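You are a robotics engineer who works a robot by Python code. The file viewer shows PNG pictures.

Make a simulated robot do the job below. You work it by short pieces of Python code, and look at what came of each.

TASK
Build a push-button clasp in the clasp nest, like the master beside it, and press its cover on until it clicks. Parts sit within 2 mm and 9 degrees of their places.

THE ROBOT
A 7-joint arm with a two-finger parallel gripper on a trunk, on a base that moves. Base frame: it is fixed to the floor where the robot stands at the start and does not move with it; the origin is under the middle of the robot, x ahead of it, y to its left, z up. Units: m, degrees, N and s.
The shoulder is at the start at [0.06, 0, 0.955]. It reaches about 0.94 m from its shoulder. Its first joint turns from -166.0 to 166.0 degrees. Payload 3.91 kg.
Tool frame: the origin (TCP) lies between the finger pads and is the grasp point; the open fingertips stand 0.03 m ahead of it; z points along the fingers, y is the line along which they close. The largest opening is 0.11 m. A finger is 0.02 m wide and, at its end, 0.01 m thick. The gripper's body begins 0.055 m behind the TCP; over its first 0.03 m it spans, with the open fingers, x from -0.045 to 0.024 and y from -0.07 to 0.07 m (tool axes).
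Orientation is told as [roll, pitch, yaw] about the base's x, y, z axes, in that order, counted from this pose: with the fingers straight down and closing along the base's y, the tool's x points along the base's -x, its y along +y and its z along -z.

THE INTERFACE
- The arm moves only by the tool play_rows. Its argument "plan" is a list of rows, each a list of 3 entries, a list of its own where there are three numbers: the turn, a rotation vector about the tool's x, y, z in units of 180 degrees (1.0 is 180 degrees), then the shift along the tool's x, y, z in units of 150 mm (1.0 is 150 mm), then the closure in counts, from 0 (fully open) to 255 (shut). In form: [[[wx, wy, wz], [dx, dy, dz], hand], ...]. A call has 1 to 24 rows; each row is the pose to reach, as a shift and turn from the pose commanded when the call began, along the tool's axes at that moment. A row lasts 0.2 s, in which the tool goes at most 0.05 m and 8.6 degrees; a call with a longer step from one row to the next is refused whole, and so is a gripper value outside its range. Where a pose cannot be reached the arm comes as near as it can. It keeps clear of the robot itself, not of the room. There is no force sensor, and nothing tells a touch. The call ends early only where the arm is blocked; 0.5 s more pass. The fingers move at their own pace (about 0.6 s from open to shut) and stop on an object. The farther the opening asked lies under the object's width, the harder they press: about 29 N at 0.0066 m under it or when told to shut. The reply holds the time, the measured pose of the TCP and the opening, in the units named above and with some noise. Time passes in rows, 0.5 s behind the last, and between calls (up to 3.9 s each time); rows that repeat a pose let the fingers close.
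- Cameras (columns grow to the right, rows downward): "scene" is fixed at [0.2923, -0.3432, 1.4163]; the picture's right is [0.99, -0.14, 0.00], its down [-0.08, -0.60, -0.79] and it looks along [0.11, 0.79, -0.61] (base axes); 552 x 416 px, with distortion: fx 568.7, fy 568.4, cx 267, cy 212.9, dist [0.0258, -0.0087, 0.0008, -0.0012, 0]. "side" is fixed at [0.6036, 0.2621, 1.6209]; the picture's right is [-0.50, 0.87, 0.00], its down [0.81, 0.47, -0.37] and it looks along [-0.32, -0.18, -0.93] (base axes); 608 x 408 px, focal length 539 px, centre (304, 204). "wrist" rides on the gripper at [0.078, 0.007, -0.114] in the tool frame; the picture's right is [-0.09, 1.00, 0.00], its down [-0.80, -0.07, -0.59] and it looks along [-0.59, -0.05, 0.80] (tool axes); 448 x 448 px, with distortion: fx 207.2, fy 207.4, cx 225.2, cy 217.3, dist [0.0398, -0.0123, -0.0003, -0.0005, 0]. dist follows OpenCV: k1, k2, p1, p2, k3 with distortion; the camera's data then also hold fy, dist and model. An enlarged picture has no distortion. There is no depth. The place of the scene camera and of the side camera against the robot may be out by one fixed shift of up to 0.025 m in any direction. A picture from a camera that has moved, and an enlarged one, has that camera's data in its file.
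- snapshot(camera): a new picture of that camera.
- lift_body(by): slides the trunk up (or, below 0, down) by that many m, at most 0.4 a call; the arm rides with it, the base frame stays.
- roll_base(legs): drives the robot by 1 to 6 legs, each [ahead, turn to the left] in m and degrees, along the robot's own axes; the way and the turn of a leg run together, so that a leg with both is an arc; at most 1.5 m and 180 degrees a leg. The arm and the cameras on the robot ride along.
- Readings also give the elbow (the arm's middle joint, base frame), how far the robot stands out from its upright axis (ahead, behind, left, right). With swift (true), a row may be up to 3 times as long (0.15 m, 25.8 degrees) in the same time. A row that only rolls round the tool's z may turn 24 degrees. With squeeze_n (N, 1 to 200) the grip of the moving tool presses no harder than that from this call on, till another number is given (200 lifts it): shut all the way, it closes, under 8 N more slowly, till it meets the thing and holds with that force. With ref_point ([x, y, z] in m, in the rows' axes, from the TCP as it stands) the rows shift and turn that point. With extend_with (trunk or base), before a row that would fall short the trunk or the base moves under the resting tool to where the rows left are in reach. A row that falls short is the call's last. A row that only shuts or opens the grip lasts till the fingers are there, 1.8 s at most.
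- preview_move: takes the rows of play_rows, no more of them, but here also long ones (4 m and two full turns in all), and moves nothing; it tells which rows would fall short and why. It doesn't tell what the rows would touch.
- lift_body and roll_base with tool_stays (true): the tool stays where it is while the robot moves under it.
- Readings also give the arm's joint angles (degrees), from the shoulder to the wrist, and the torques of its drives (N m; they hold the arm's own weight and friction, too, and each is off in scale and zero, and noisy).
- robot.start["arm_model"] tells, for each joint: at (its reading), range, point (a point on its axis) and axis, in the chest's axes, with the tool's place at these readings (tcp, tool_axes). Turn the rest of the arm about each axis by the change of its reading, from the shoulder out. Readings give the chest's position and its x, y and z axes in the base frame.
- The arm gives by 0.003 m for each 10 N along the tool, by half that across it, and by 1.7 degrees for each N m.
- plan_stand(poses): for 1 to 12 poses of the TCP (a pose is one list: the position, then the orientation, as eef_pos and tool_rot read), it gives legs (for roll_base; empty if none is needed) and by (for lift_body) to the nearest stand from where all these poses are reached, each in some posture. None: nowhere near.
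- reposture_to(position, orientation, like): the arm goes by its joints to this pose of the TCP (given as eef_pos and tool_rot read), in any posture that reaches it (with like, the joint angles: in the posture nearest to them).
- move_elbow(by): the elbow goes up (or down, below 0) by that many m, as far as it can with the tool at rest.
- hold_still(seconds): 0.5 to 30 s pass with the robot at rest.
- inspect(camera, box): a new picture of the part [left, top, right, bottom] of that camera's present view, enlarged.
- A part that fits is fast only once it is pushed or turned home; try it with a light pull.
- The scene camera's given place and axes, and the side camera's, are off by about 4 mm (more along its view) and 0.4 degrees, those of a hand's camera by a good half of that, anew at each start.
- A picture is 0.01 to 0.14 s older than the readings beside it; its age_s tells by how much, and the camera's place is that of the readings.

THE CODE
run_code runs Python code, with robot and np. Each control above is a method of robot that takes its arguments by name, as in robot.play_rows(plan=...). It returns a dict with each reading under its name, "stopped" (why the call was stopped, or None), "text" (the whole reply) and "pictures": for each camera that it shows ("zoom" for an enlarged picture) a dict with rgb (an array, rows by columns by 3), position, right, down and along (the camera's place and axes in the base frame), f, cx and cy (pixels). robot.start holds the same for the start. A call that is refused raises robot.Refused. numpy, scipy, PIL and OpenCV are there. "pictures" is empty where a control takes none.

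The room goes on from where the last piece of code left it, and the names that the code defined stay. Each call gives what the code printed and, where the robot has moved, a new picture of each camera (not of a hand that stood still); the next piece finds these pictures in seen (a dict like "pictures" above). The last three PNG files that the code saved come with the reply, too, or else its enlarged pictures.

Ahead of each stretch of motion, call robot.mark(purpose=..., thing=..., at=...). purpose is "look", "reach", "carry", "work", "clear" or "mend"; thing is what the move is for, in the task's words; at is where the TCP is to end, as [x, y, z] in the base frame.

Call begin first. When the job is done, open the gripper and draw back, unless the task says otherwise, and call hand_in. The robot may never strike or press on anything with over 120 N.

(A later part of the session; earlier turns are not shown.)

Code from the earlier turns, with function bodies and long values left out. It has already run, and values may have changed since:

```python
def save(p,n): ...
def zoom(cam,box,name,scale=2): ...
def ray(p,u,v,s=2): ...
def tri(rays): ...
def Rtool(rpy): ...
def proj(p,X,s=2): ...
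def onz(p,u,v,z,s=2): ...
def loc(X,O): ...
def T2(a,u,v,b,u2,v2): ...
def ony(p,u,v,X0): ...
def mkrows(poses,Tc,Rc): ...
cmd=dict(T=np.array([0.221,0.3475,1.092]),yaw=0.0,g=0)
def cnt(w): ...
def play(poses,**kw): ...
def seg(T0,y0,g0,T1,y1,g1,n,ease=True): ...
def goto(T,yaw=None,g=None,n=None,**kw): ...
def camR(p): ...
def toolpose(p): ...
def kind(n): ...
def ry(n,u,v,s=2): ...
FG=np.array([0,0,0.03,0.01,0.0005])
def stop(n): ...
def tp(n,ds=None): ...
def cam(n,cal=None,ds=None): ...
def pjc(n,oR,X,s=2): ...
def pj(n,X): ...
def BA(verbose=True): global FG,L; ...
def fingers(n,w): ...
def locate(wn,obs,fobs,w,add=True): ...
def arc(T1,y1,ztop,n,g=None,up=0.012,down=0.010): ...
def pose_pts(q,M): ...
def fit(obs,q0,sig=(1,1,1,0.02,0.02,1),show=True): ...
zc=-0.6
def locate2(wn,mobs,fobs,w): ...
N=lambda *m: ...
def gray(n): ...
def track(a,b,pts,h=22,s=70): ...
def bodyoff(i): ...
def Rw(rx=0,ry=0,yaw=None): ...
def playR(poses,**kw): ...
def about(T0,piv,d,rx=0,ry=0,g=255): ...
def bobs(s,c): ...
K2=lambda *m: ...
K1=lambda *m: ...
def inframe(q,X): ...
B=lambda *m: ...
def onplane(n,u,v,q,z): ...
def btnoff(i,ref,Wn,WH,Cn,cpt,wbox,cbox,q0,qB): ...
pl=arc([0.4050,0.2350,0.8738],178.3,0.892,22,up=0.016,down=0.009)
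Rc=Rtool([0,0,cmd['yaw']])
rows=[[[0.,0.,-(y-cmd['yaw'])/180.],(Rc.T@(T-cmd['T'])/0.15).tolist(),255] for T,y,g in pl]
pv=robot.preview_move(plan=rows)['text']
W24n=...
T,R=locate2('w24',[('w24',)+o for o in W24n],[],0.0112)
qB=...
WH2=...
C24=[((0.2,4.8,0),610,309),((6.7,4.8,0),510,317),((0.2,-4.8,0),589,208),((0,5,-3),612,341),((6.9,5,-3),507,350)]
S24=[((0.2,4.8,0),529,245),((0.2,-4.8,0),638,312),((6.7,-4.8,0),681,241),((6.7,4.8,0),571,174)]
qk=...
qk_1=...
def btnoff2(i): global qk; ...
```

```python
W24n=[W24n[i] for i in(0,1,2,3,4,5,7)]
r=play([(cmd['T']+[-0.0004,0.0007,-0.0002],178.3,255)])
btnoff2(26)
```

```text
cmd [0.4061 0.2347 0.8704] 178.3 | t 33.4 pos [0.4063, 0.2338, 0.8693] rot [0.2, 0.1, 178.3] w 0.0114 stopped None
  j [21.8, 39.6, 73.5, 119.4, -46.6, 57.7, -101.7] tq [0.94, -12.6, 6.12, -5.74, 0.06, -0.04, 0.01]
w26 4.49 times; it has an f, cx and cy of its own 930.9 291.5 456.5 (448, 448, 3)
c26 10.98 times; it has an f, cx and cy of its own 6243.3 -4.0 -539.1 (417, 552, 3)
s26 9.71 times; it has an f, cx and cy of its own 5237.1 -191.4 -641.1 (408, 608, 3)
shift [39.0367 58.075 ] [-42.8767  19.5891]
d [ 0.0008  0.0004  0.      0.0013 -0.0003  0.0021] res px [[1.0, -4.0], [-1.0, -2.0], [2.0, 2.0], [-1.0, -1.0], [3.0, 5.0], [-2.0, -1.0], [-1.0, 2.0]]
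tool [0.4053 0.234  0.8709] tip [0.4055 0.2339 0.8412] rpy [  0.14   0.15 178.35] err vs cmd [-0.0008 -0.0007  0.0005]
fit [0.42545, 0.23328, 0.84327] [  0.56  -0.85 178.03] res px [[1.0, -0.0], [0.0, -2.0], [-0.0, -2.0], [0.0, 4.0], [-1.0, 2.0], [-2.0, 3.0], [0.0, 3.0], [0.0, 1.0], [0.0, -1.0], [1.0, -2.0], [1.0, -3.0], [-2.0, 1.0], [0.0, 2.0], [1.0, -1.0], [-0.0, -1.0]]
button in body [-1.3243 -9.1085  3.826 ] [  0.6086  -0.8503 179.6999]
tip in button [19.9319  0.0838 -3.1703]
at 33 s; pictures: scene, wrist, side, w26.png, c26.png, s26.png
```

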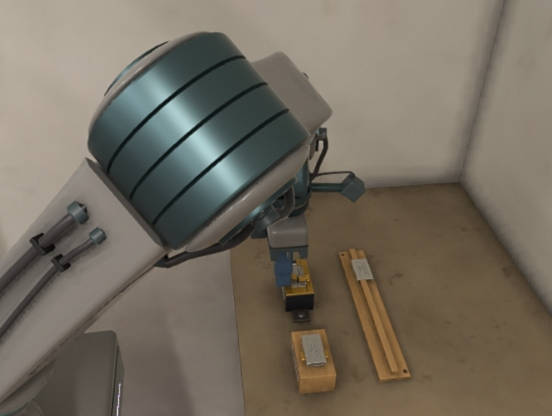

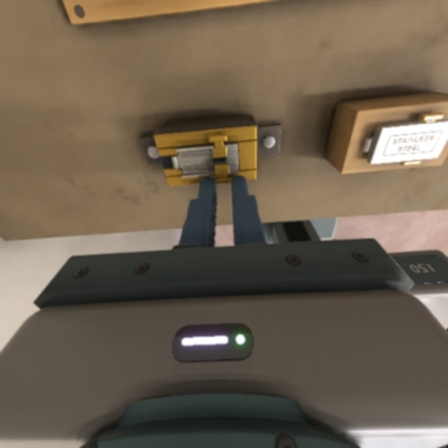

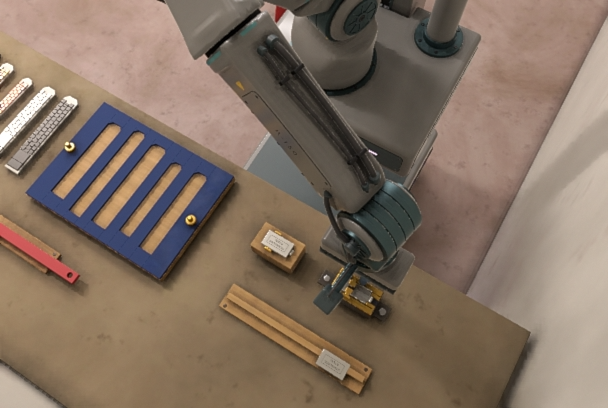

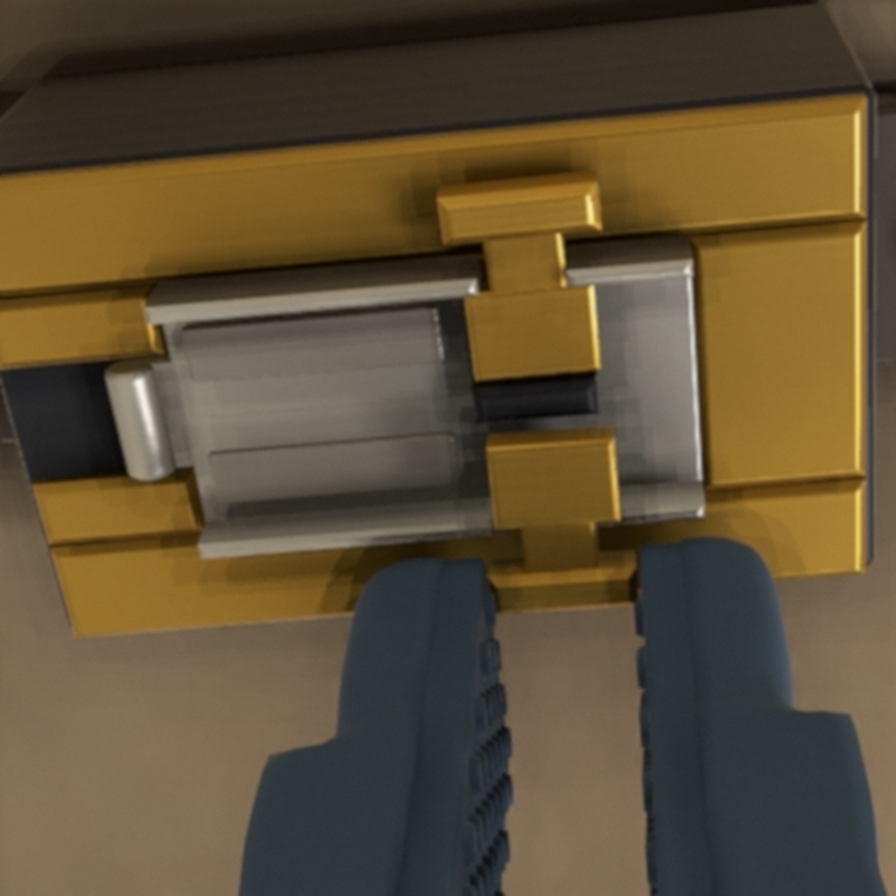

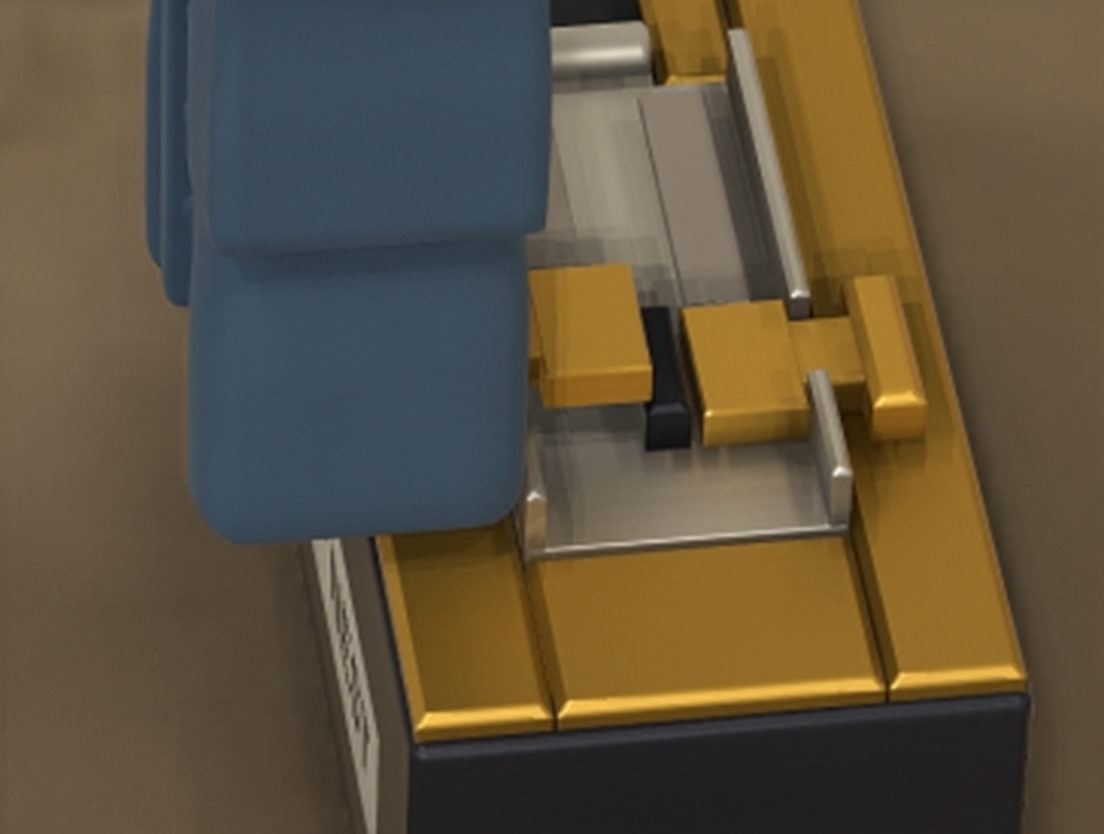

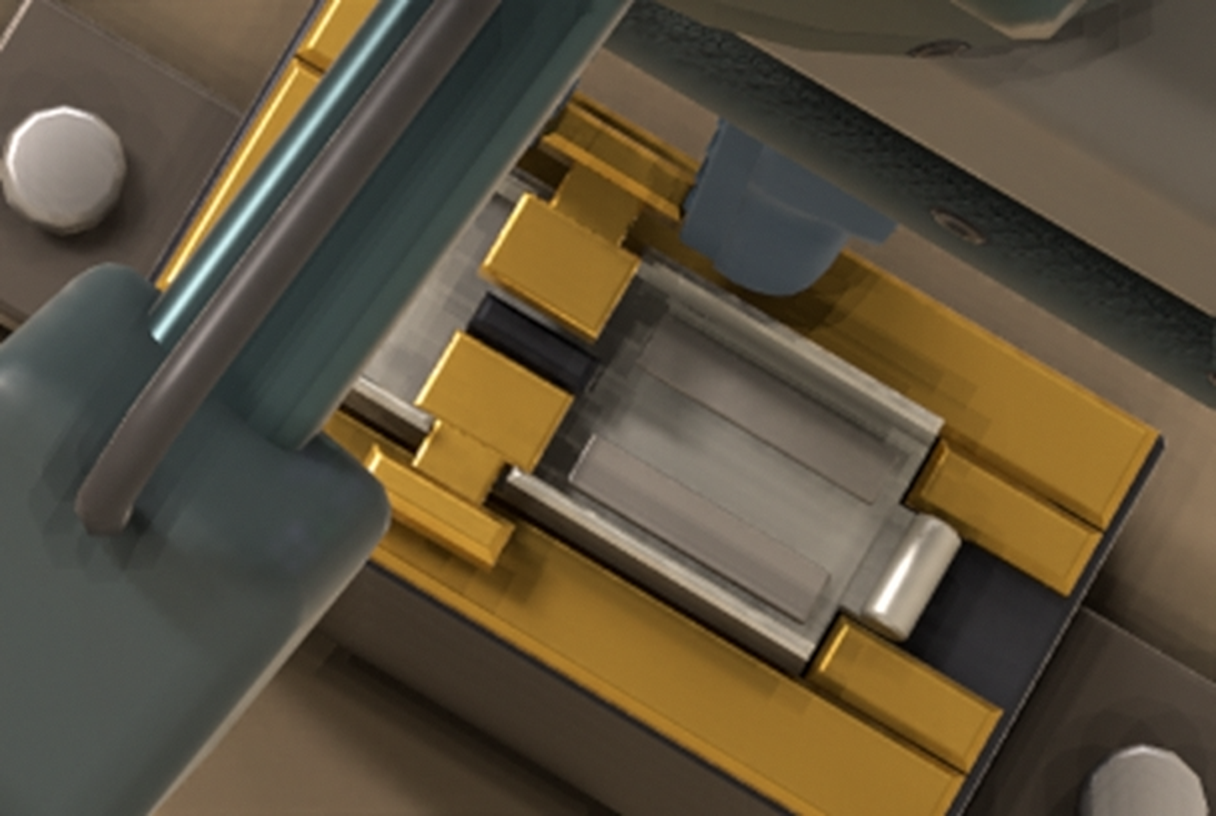

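```python
r=play([(cmd['T']+[-0.0004,0.0007,-0.0001],178.35,255)])
btnoff2(27)
```

```text
cmd [0.4057 0.2354 0.8703] 178.35 | t 33.8 pos [0.4061, 0.2349, 0.8697] rot [0.3, 0.1, 178.3] w 0.0114 stopped None
  j [21.6, 39.7, 73.4, 119.3, -46.6, 57.7, -101.7] tq [0.49, -11.75, 5.9, -6.23, -0.05, 0.01, 0.04]
w27 4.49 times; it has an f, cx and cy of its own 930.9 291.5 456.5 (448, 448, 3)
c27 10.98 times; it has an f, cx and cy of its own 6243.3 -4.0 -539.1 (417, 552, 3)
s27 9.71 times; it has an f, cx and cy of its own 5237.1 -191.4 -641.1 (408, 608, 3)
shift [37.9304 45.3288] [-29.0661  30.2572]
d [-0.001   0.0004 -0.      0.0011 -0.      0.0019] res px [[1.0, -4.0], [-2.0, -2.0], [1.0, 2.0], [-1.0, -1.0], [2.0, 3.0], [-1.0, -0.0], [-0.0, 2.0]]
tool [0.4055 0.2352 0.8709] tip [0.4057 0.2351 0.8412] rpy [  0.14   0.18 178.34] err vs cmd [-0.0002 -0.0002  0.0006]
fit [0.42561, 0.23451, 0.84319] [  0.6   -0.93 178.02] res px [[1.0, -0.0], [0.0, -2.0], [-0.0, -2.0], [0.0, 4.0], [-1.0, 1.0], [-3.0, 2.0], [-0.0, 2.0], [-0.0, 0.0], [0.0, -1.0], [0.0, -2.0], [0.0, -4.0], [-2.0, 0.0], [0.0, 1.0], [1.0, -1.0], [-0.0, -2.0]]
button in body [-1.2039 -7.8725  3.7462] [  0.6463  -0.9305 179.6898]
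tip in button [19.9051  0.1126 -3.0955]
at 34 s; pictures: scene, wrist, side, w27.png, c27.png, s27.png
```

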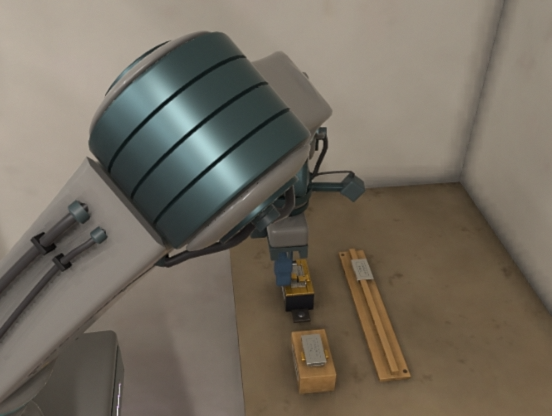

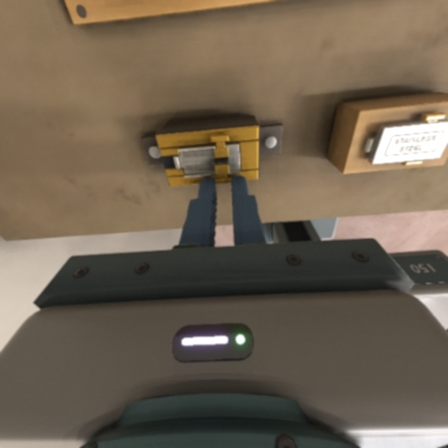

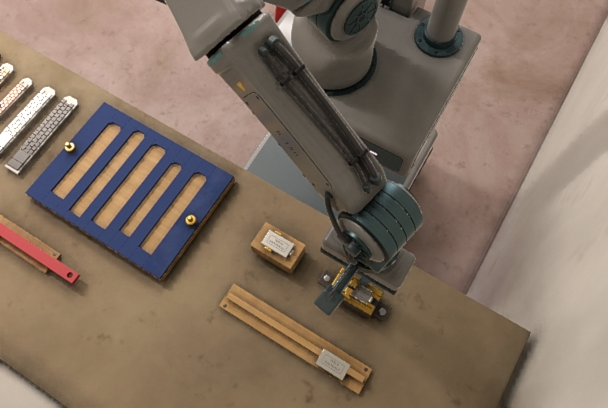

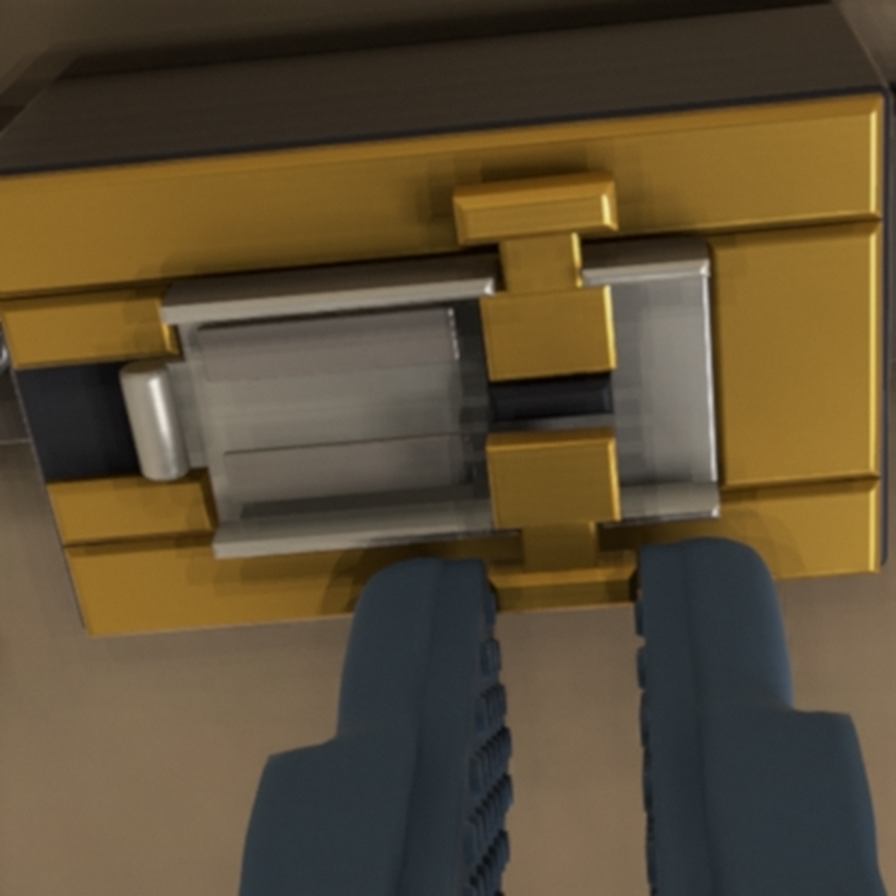

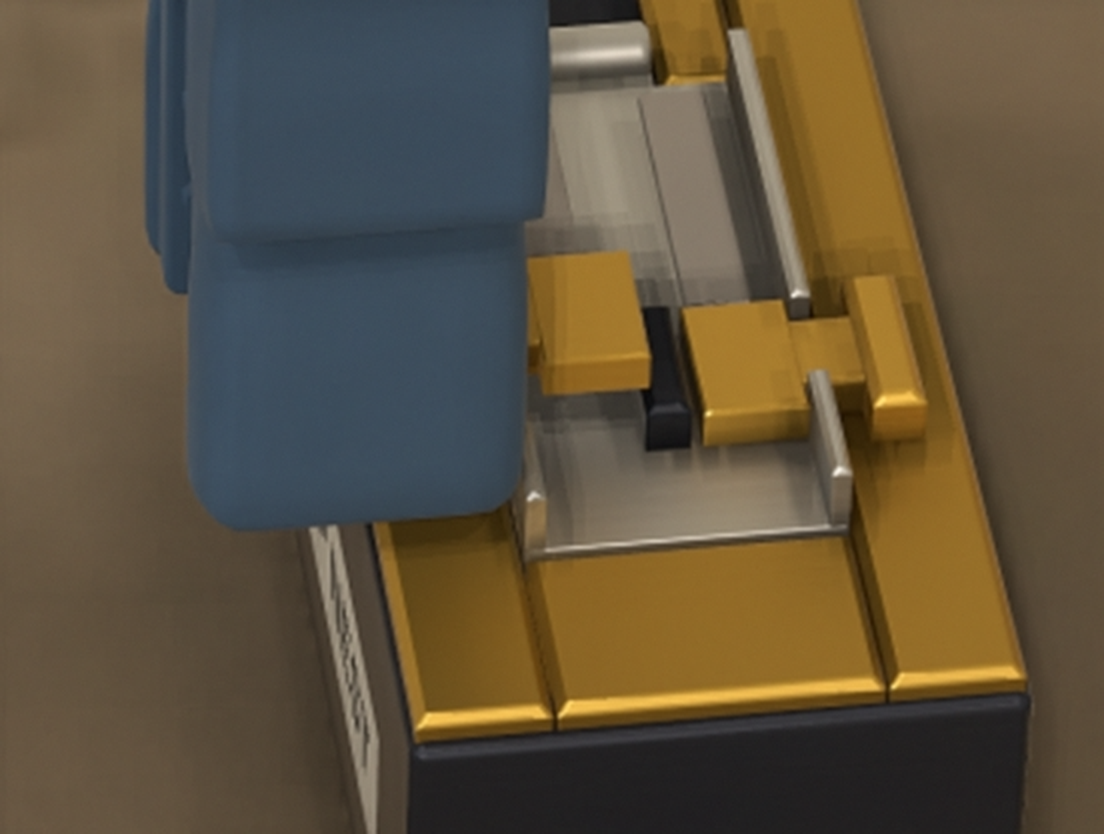

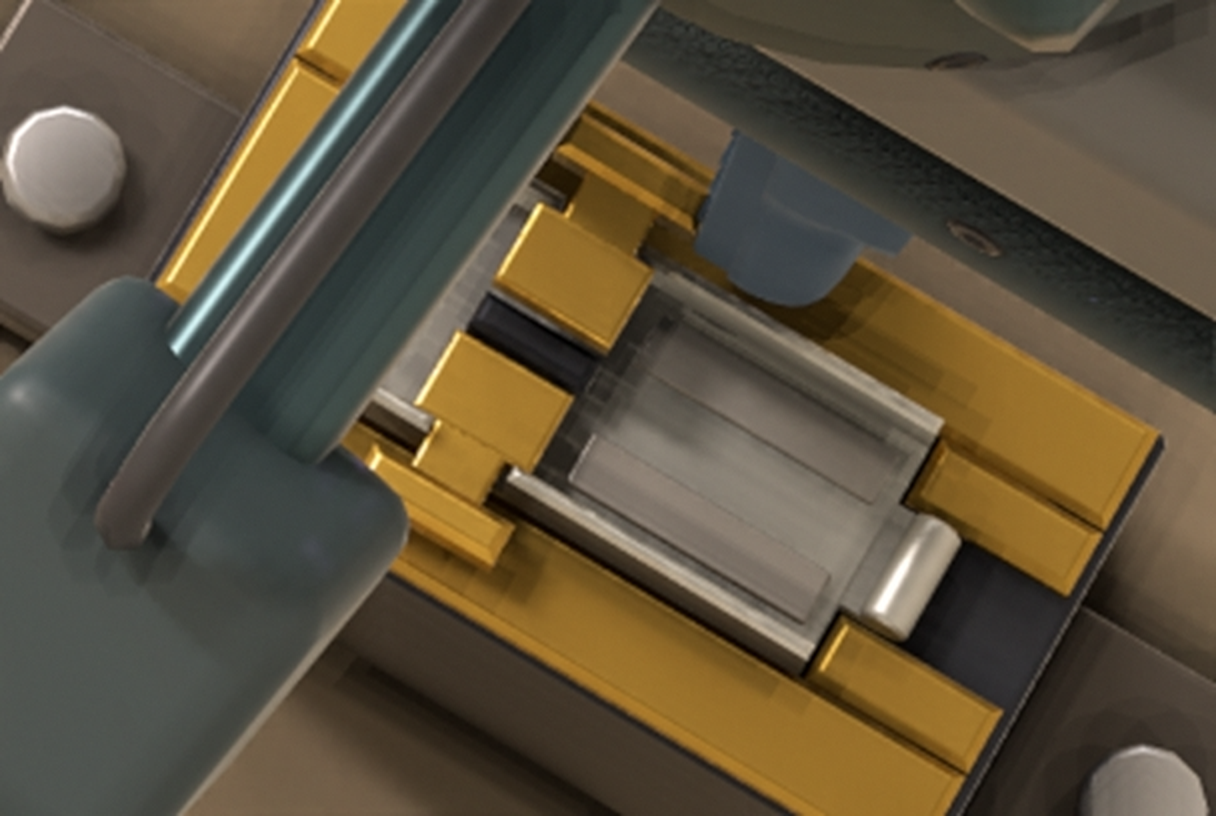

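```python
r=play([(cmd['T']+[-0.0004,-0.0001,-0.0017],178.35,255)])
btnoff2(28)
```

```text
cmd [0.4053 0.2353 0.8686] 178.35 | t 34.4 pos [0.4055, 0.2354, 0.8686] rot [0.3, 0.1, 178.3] w 0.0114 stopped None
  j [21.4, 39.8, 73.1, 119.4, -46.8, 57.5, -101.5] tq [0.42, -11.92, 6.03, -5.98, 0.01, -0.13, -0.03]
w28 4.49 times; it has an f, cx and cy of its own 930.9 291.5 456.5 (448, 448, 3)
c28 10.98 times; it has an f, cx and cy of its own 6243.3 -4.0 -539.1 (417, 552, 3)
s28 9.71 times; it has an f, cx and cy of its own 5237.1 -191.4 -641.1 (408, 608, 3)
shift [30.7682 66.6214] [-28.0365  32.0351]
d [ 0.0002 -0.0003  0.0006  0.0008 -0.0002  0.001 ] res px [[1.0, -4.0], [-1.0, -2.0], [1.0, 2.0], [-1.0, -0.0], [2.0, 2.0], [-1.0, -1.0], [-1.0, 2.0]]
tool [0.4051 0.2352 0.8689] tip [0.4052 0.2352 0.8392] rpy [ -0.01   0.12 178.28] err vs cmd [-0.0002 -0.0001  0.0003]
fit [0.42521, 0.23458, 0.84128] [  0.6   -0.99 178.04] res px [[1.0, -0.0], [0.0, -2.0], [-0.0, -2.0], [-0.0, 4.0], [-1.0, 1.0], [-3.0, 2.0], [0.0, 2.0], [-0.0, 0.0], [0.0, -1.0], [0.0, -2.0], [0.0, -4.0], [-2.0, 0.0], [0.0, 1.0], [1.0, -1.0], [-0.0, -1.0]]
button in body [-1.6042 -7.8137  1.8377] [  0.6517  -0.9914 179.7057]
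tip in button [19.9685  0.069  -3.2287]
at 34 s; pictures: scene, wrist, side, w28.png, c28.png, s28.png
```

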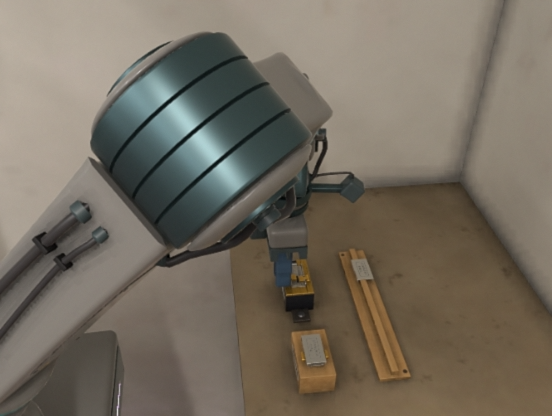

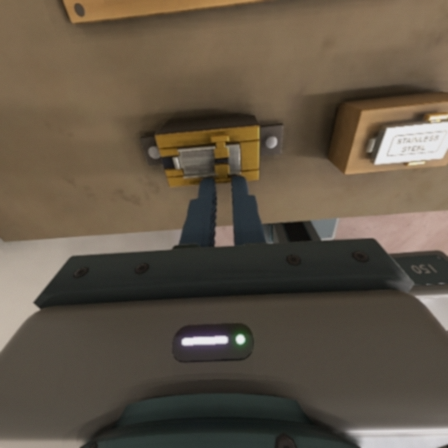

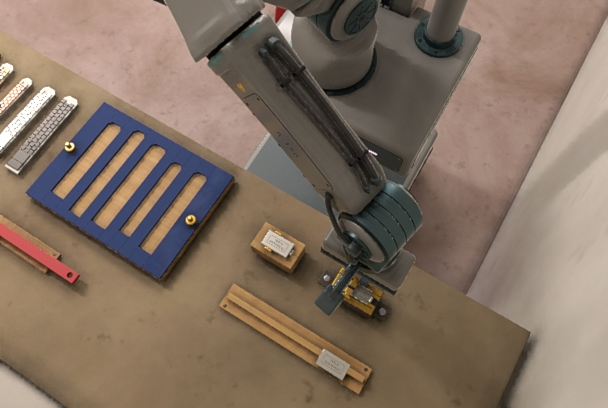

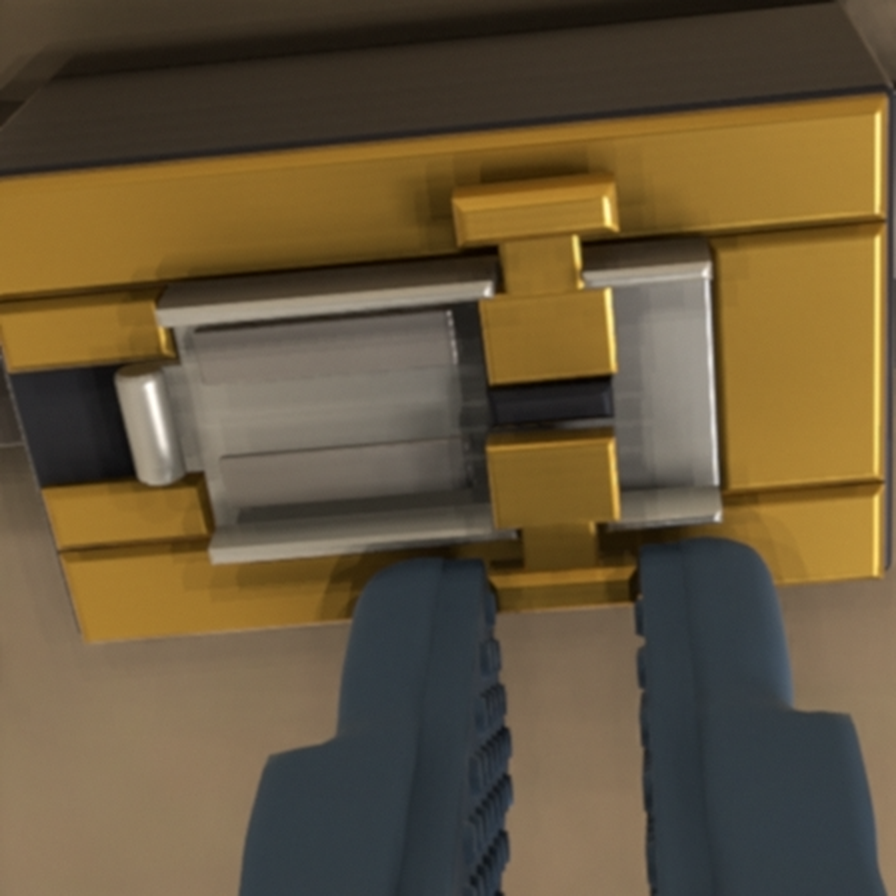

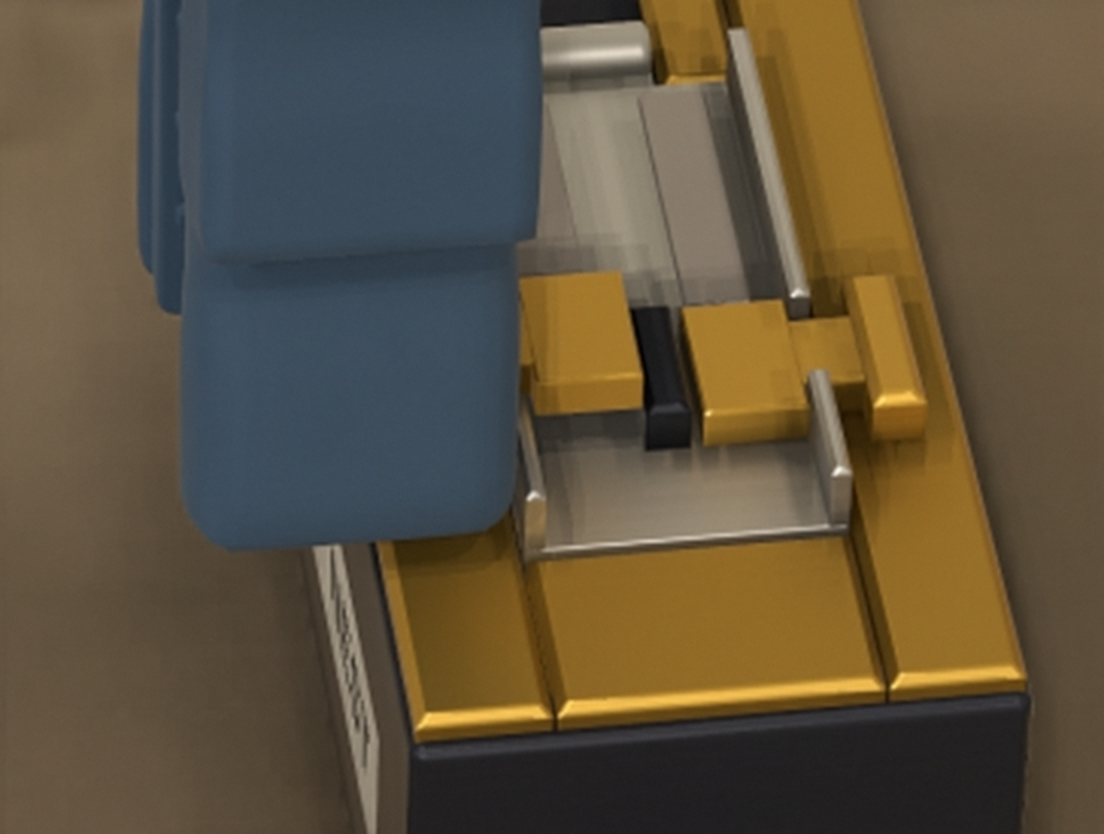

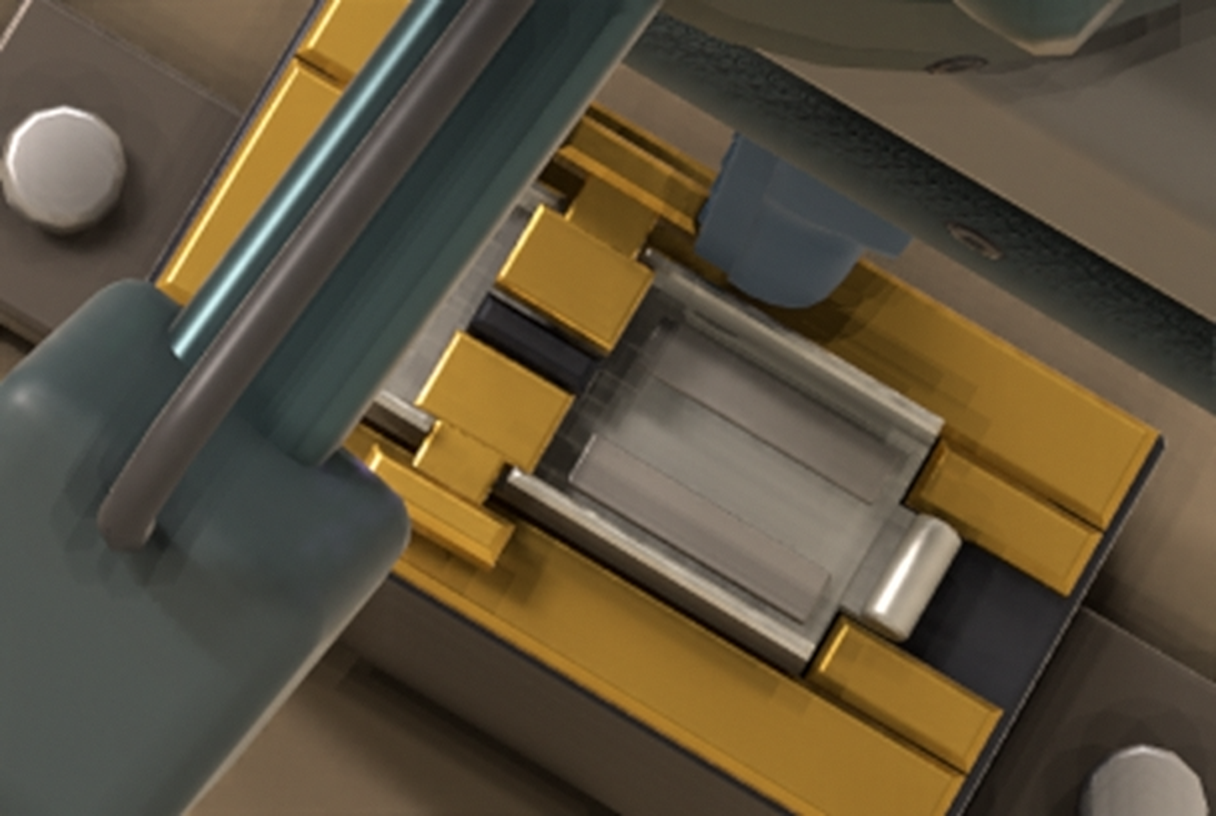

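```python
r=play([(cmd['T']+[-0.0006,-0.0001,-0.0002],178.35,255),(cmd['T']+[-0.0006,-0.0002,-0.0017],178.35,255),(cmd['T']+[-0.0005,-0.0002,-0.0032],178.35,255)])
btnoff2(29)
```

```text
cmd [0.4048 0.2351 0.8654] 178.35 | t 35.5 pos [0.4038, 0.2343, 0.8644] rot [0.2, 0.1, 178.3] w 0.0114 stopped None
  j [21.2, 39.9, 72.7, 119.8, -47.2, 57.0, -101.1] tq [1.13, -12.41, 6.24, -5.26, 0.18, -0.04, -0.02]
w29 4.49 times; it has an f, cx and cy of its own 930.9 291.5 456.5 (448, 448, 3)
c29 10.98 times; it has an f, cx and cy of its own 6243.3 -4.0 -539.1 (417, 552, 3)
s29 9.71 times; it has an f, cx and cy of its own 5237.1 -191.4 -641.1 (408, 608, 3)
shift [ 16.3627 112.514 ] [-30.8137  25.5326]
d [-0.0007 -0.0005  0.001   0.0008 -0.0001  0.0011] res px [[1.0, -3.0], [-1.0, -2.0], [2.0, 2.0], [-1.0, -0.0], [2.0, 3.0], [-1.0, -1.0], [-1.0, 2.0]]
tool [0.4041 0.2348 0.8655] tip [0.4043 0.2348 0.8359] rpy [  0.09   0.26 178.35] err vs cmd [-0.0007 -0.0003  0.0001]
fit [0.42419, 0.23413, 0.83785] [  0.34  -0.93 178.39] res px [[-1.0, -1.0], [-1.0, -2.0], [-2.0, -3.0], [-1.0, 2.0], [-2.0, 1.0], [-2.0, 3.0], [1.0, 2.0], [1.0, -0.0], [2.0, -1.0], [1.0, -2.0], [1.0, -4.0], [-2.0, 3.0], [0.0, 3.0], [0.0, 1.0], [-1.0, 2.0]]
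button in body [-2.6063 -8.2843 -1.5914] [  0.3927  -0.9366 180.0606]
tip in button [19.8957 -0.0962 -3.1307]
at 35 s; pictures: scene, wrist, side, w29.png, c29.png, s29.png
```

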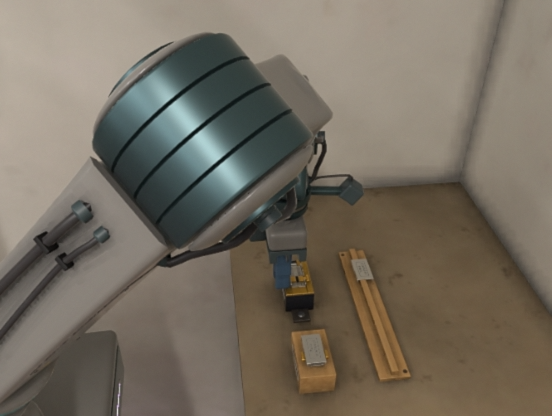

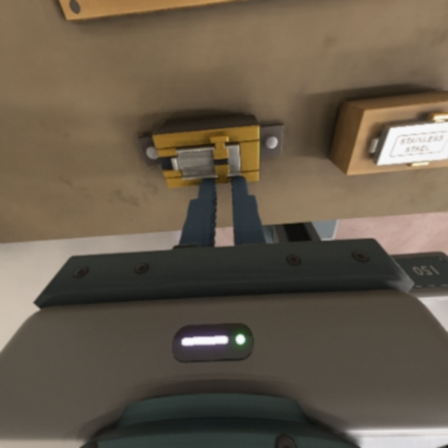

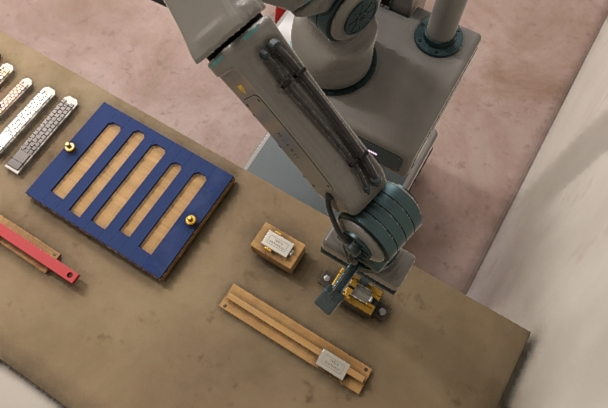

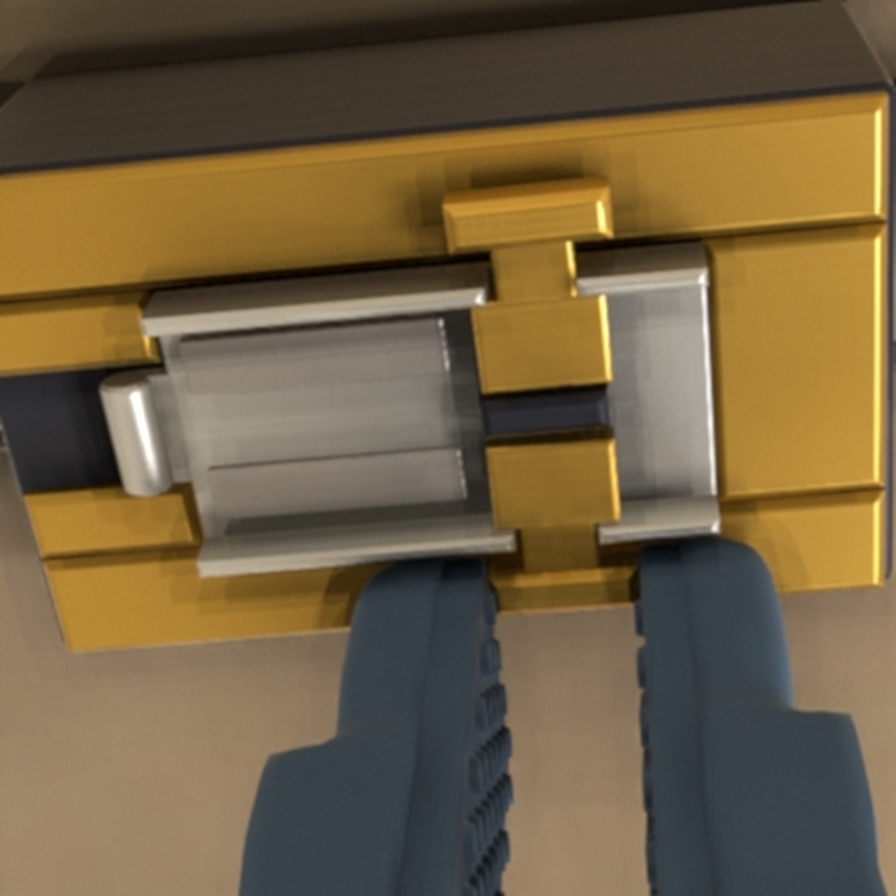

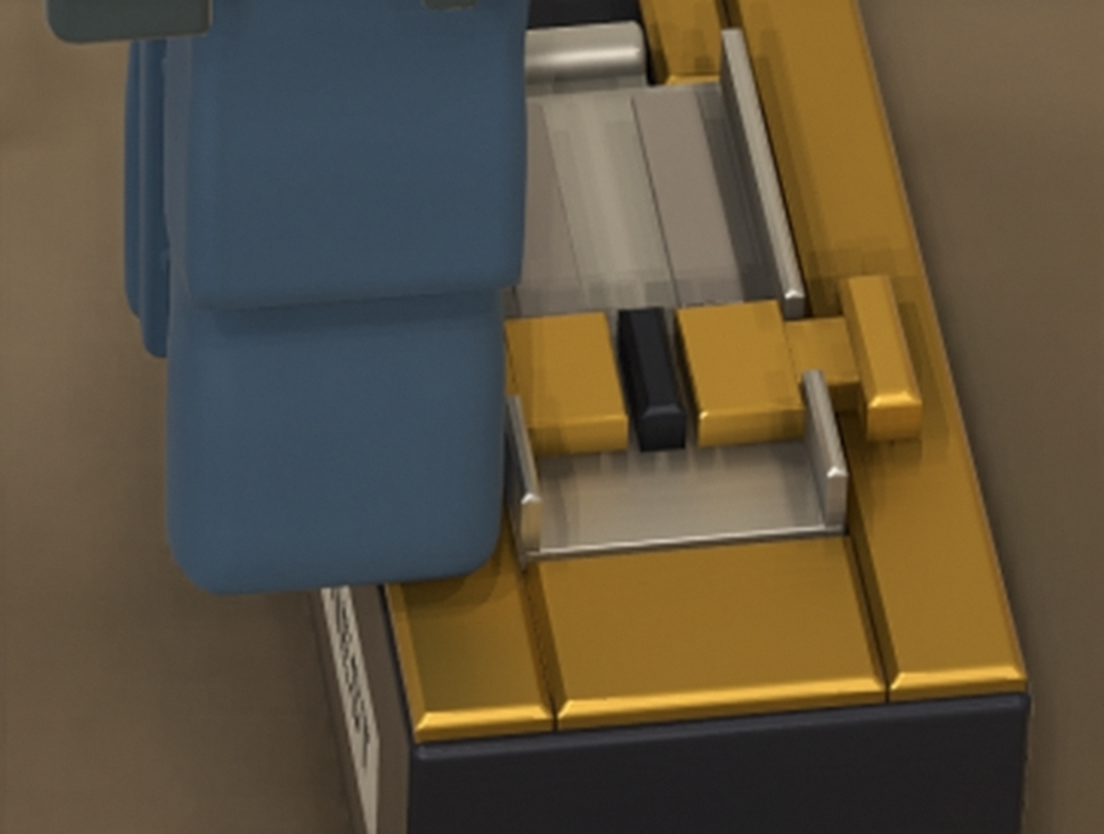

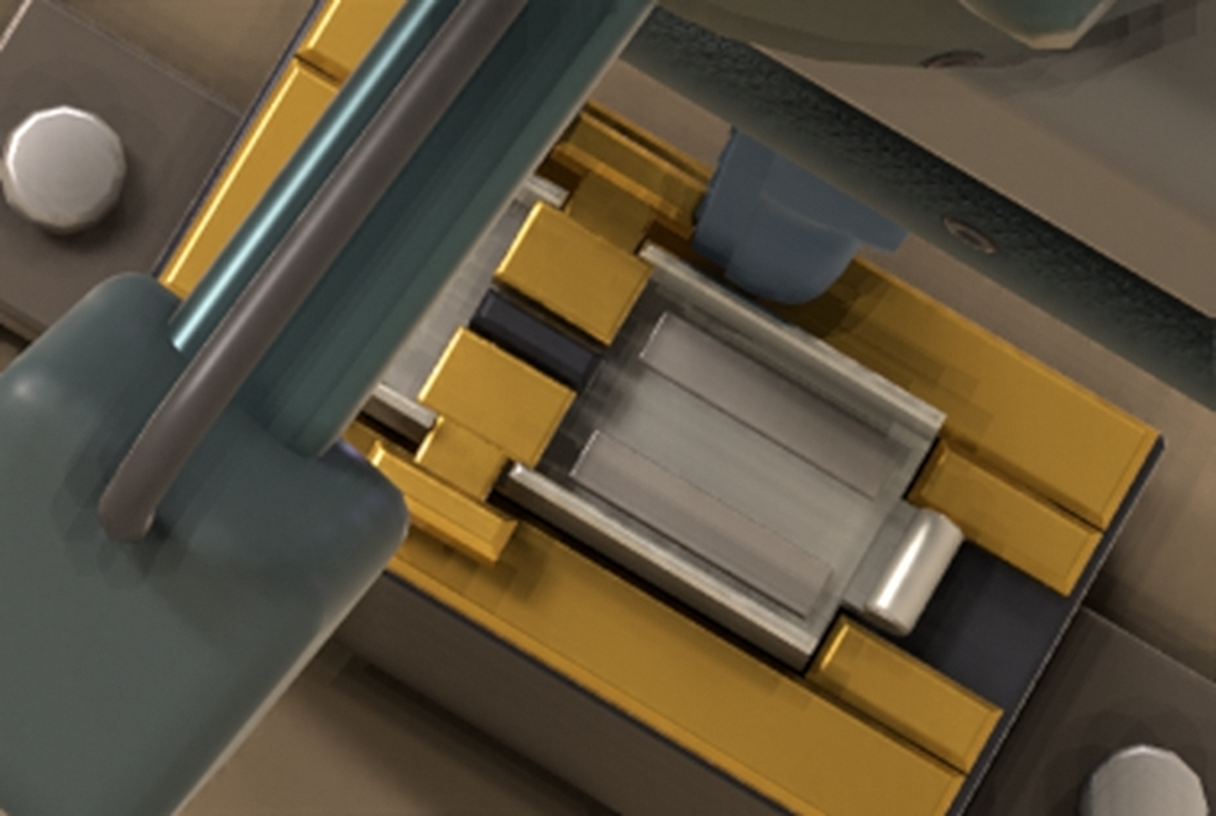

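```python
robot.mark(purpose='clear',thing='second push button',at=[0.4048,0.2351,0.878])
r=play([(cmd['T'],cmd['yaw'],cnt(0.021)),(cmd['T']+[0,0,0.013],cmd['yaw'],cnt(0.021))])
robot.mark(purpose='reach',thing='cover',at=[0.532,0.2735,0.842])
pl=arc([0.5322,0.2737,0.8425],88.6,0.886,11,g=cnt(0.035),up=0.0,down=0.016)[1:]
pl=pl[:-1]+[(np.array([0.5322,0.2737,0.848]),88.6,cnt(0.035)),pl[-1]]
r=play(pl)
zoom('wrist',[170,110,280,220],'w30')
zoom('scene',[335,240,395,295],'c30')
zoom('side',[330,270,380,312],'s30')
```

```text
cmd [0.4048 0.2351 0.8784] 178.35 | t 36.6 pos [0.4049, 0.2356, 0.878] rot [0.3, 0.2, 178.3] w 0.0215 stopped None
  j [22.4, 38.9, 74.4, 119.0, -45.5, 58.5, -102.3] tq [0.63, -11.54, 5.79, -6.09, 0.1, 0.01, -0.04]
cmd [0.5322 0.2737 0.8425] 88.6 | t 39.5 pos [0.5326, 0.2733, 0.8437] rot [0.2, 0.1, 88.4] w 0.0353 stopped None
  j [-0.2, 43.6, 44.5, 94.0, -35.1, 57.5, -32.1] tq [0.77, -18.84, 5.14, -6.41, -0.04, -0.15, -0.01]
w30 4.08 times; it has an f, cx and cy of its own 845.8 224.5 435.0 (448, 448, 3)
c30 7.59 times; it has an f, cx and cy of its own 4315.8 -467.4 -205.6 (417, 552, 3)
s30 9.71 times; it has an f, cx and cy of its own 5237.1 -191.4 -641.1 (408, 608, 3)
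at 40 s; pictures: scene, wrist, side, w30.png, c30.png, s30.png
```

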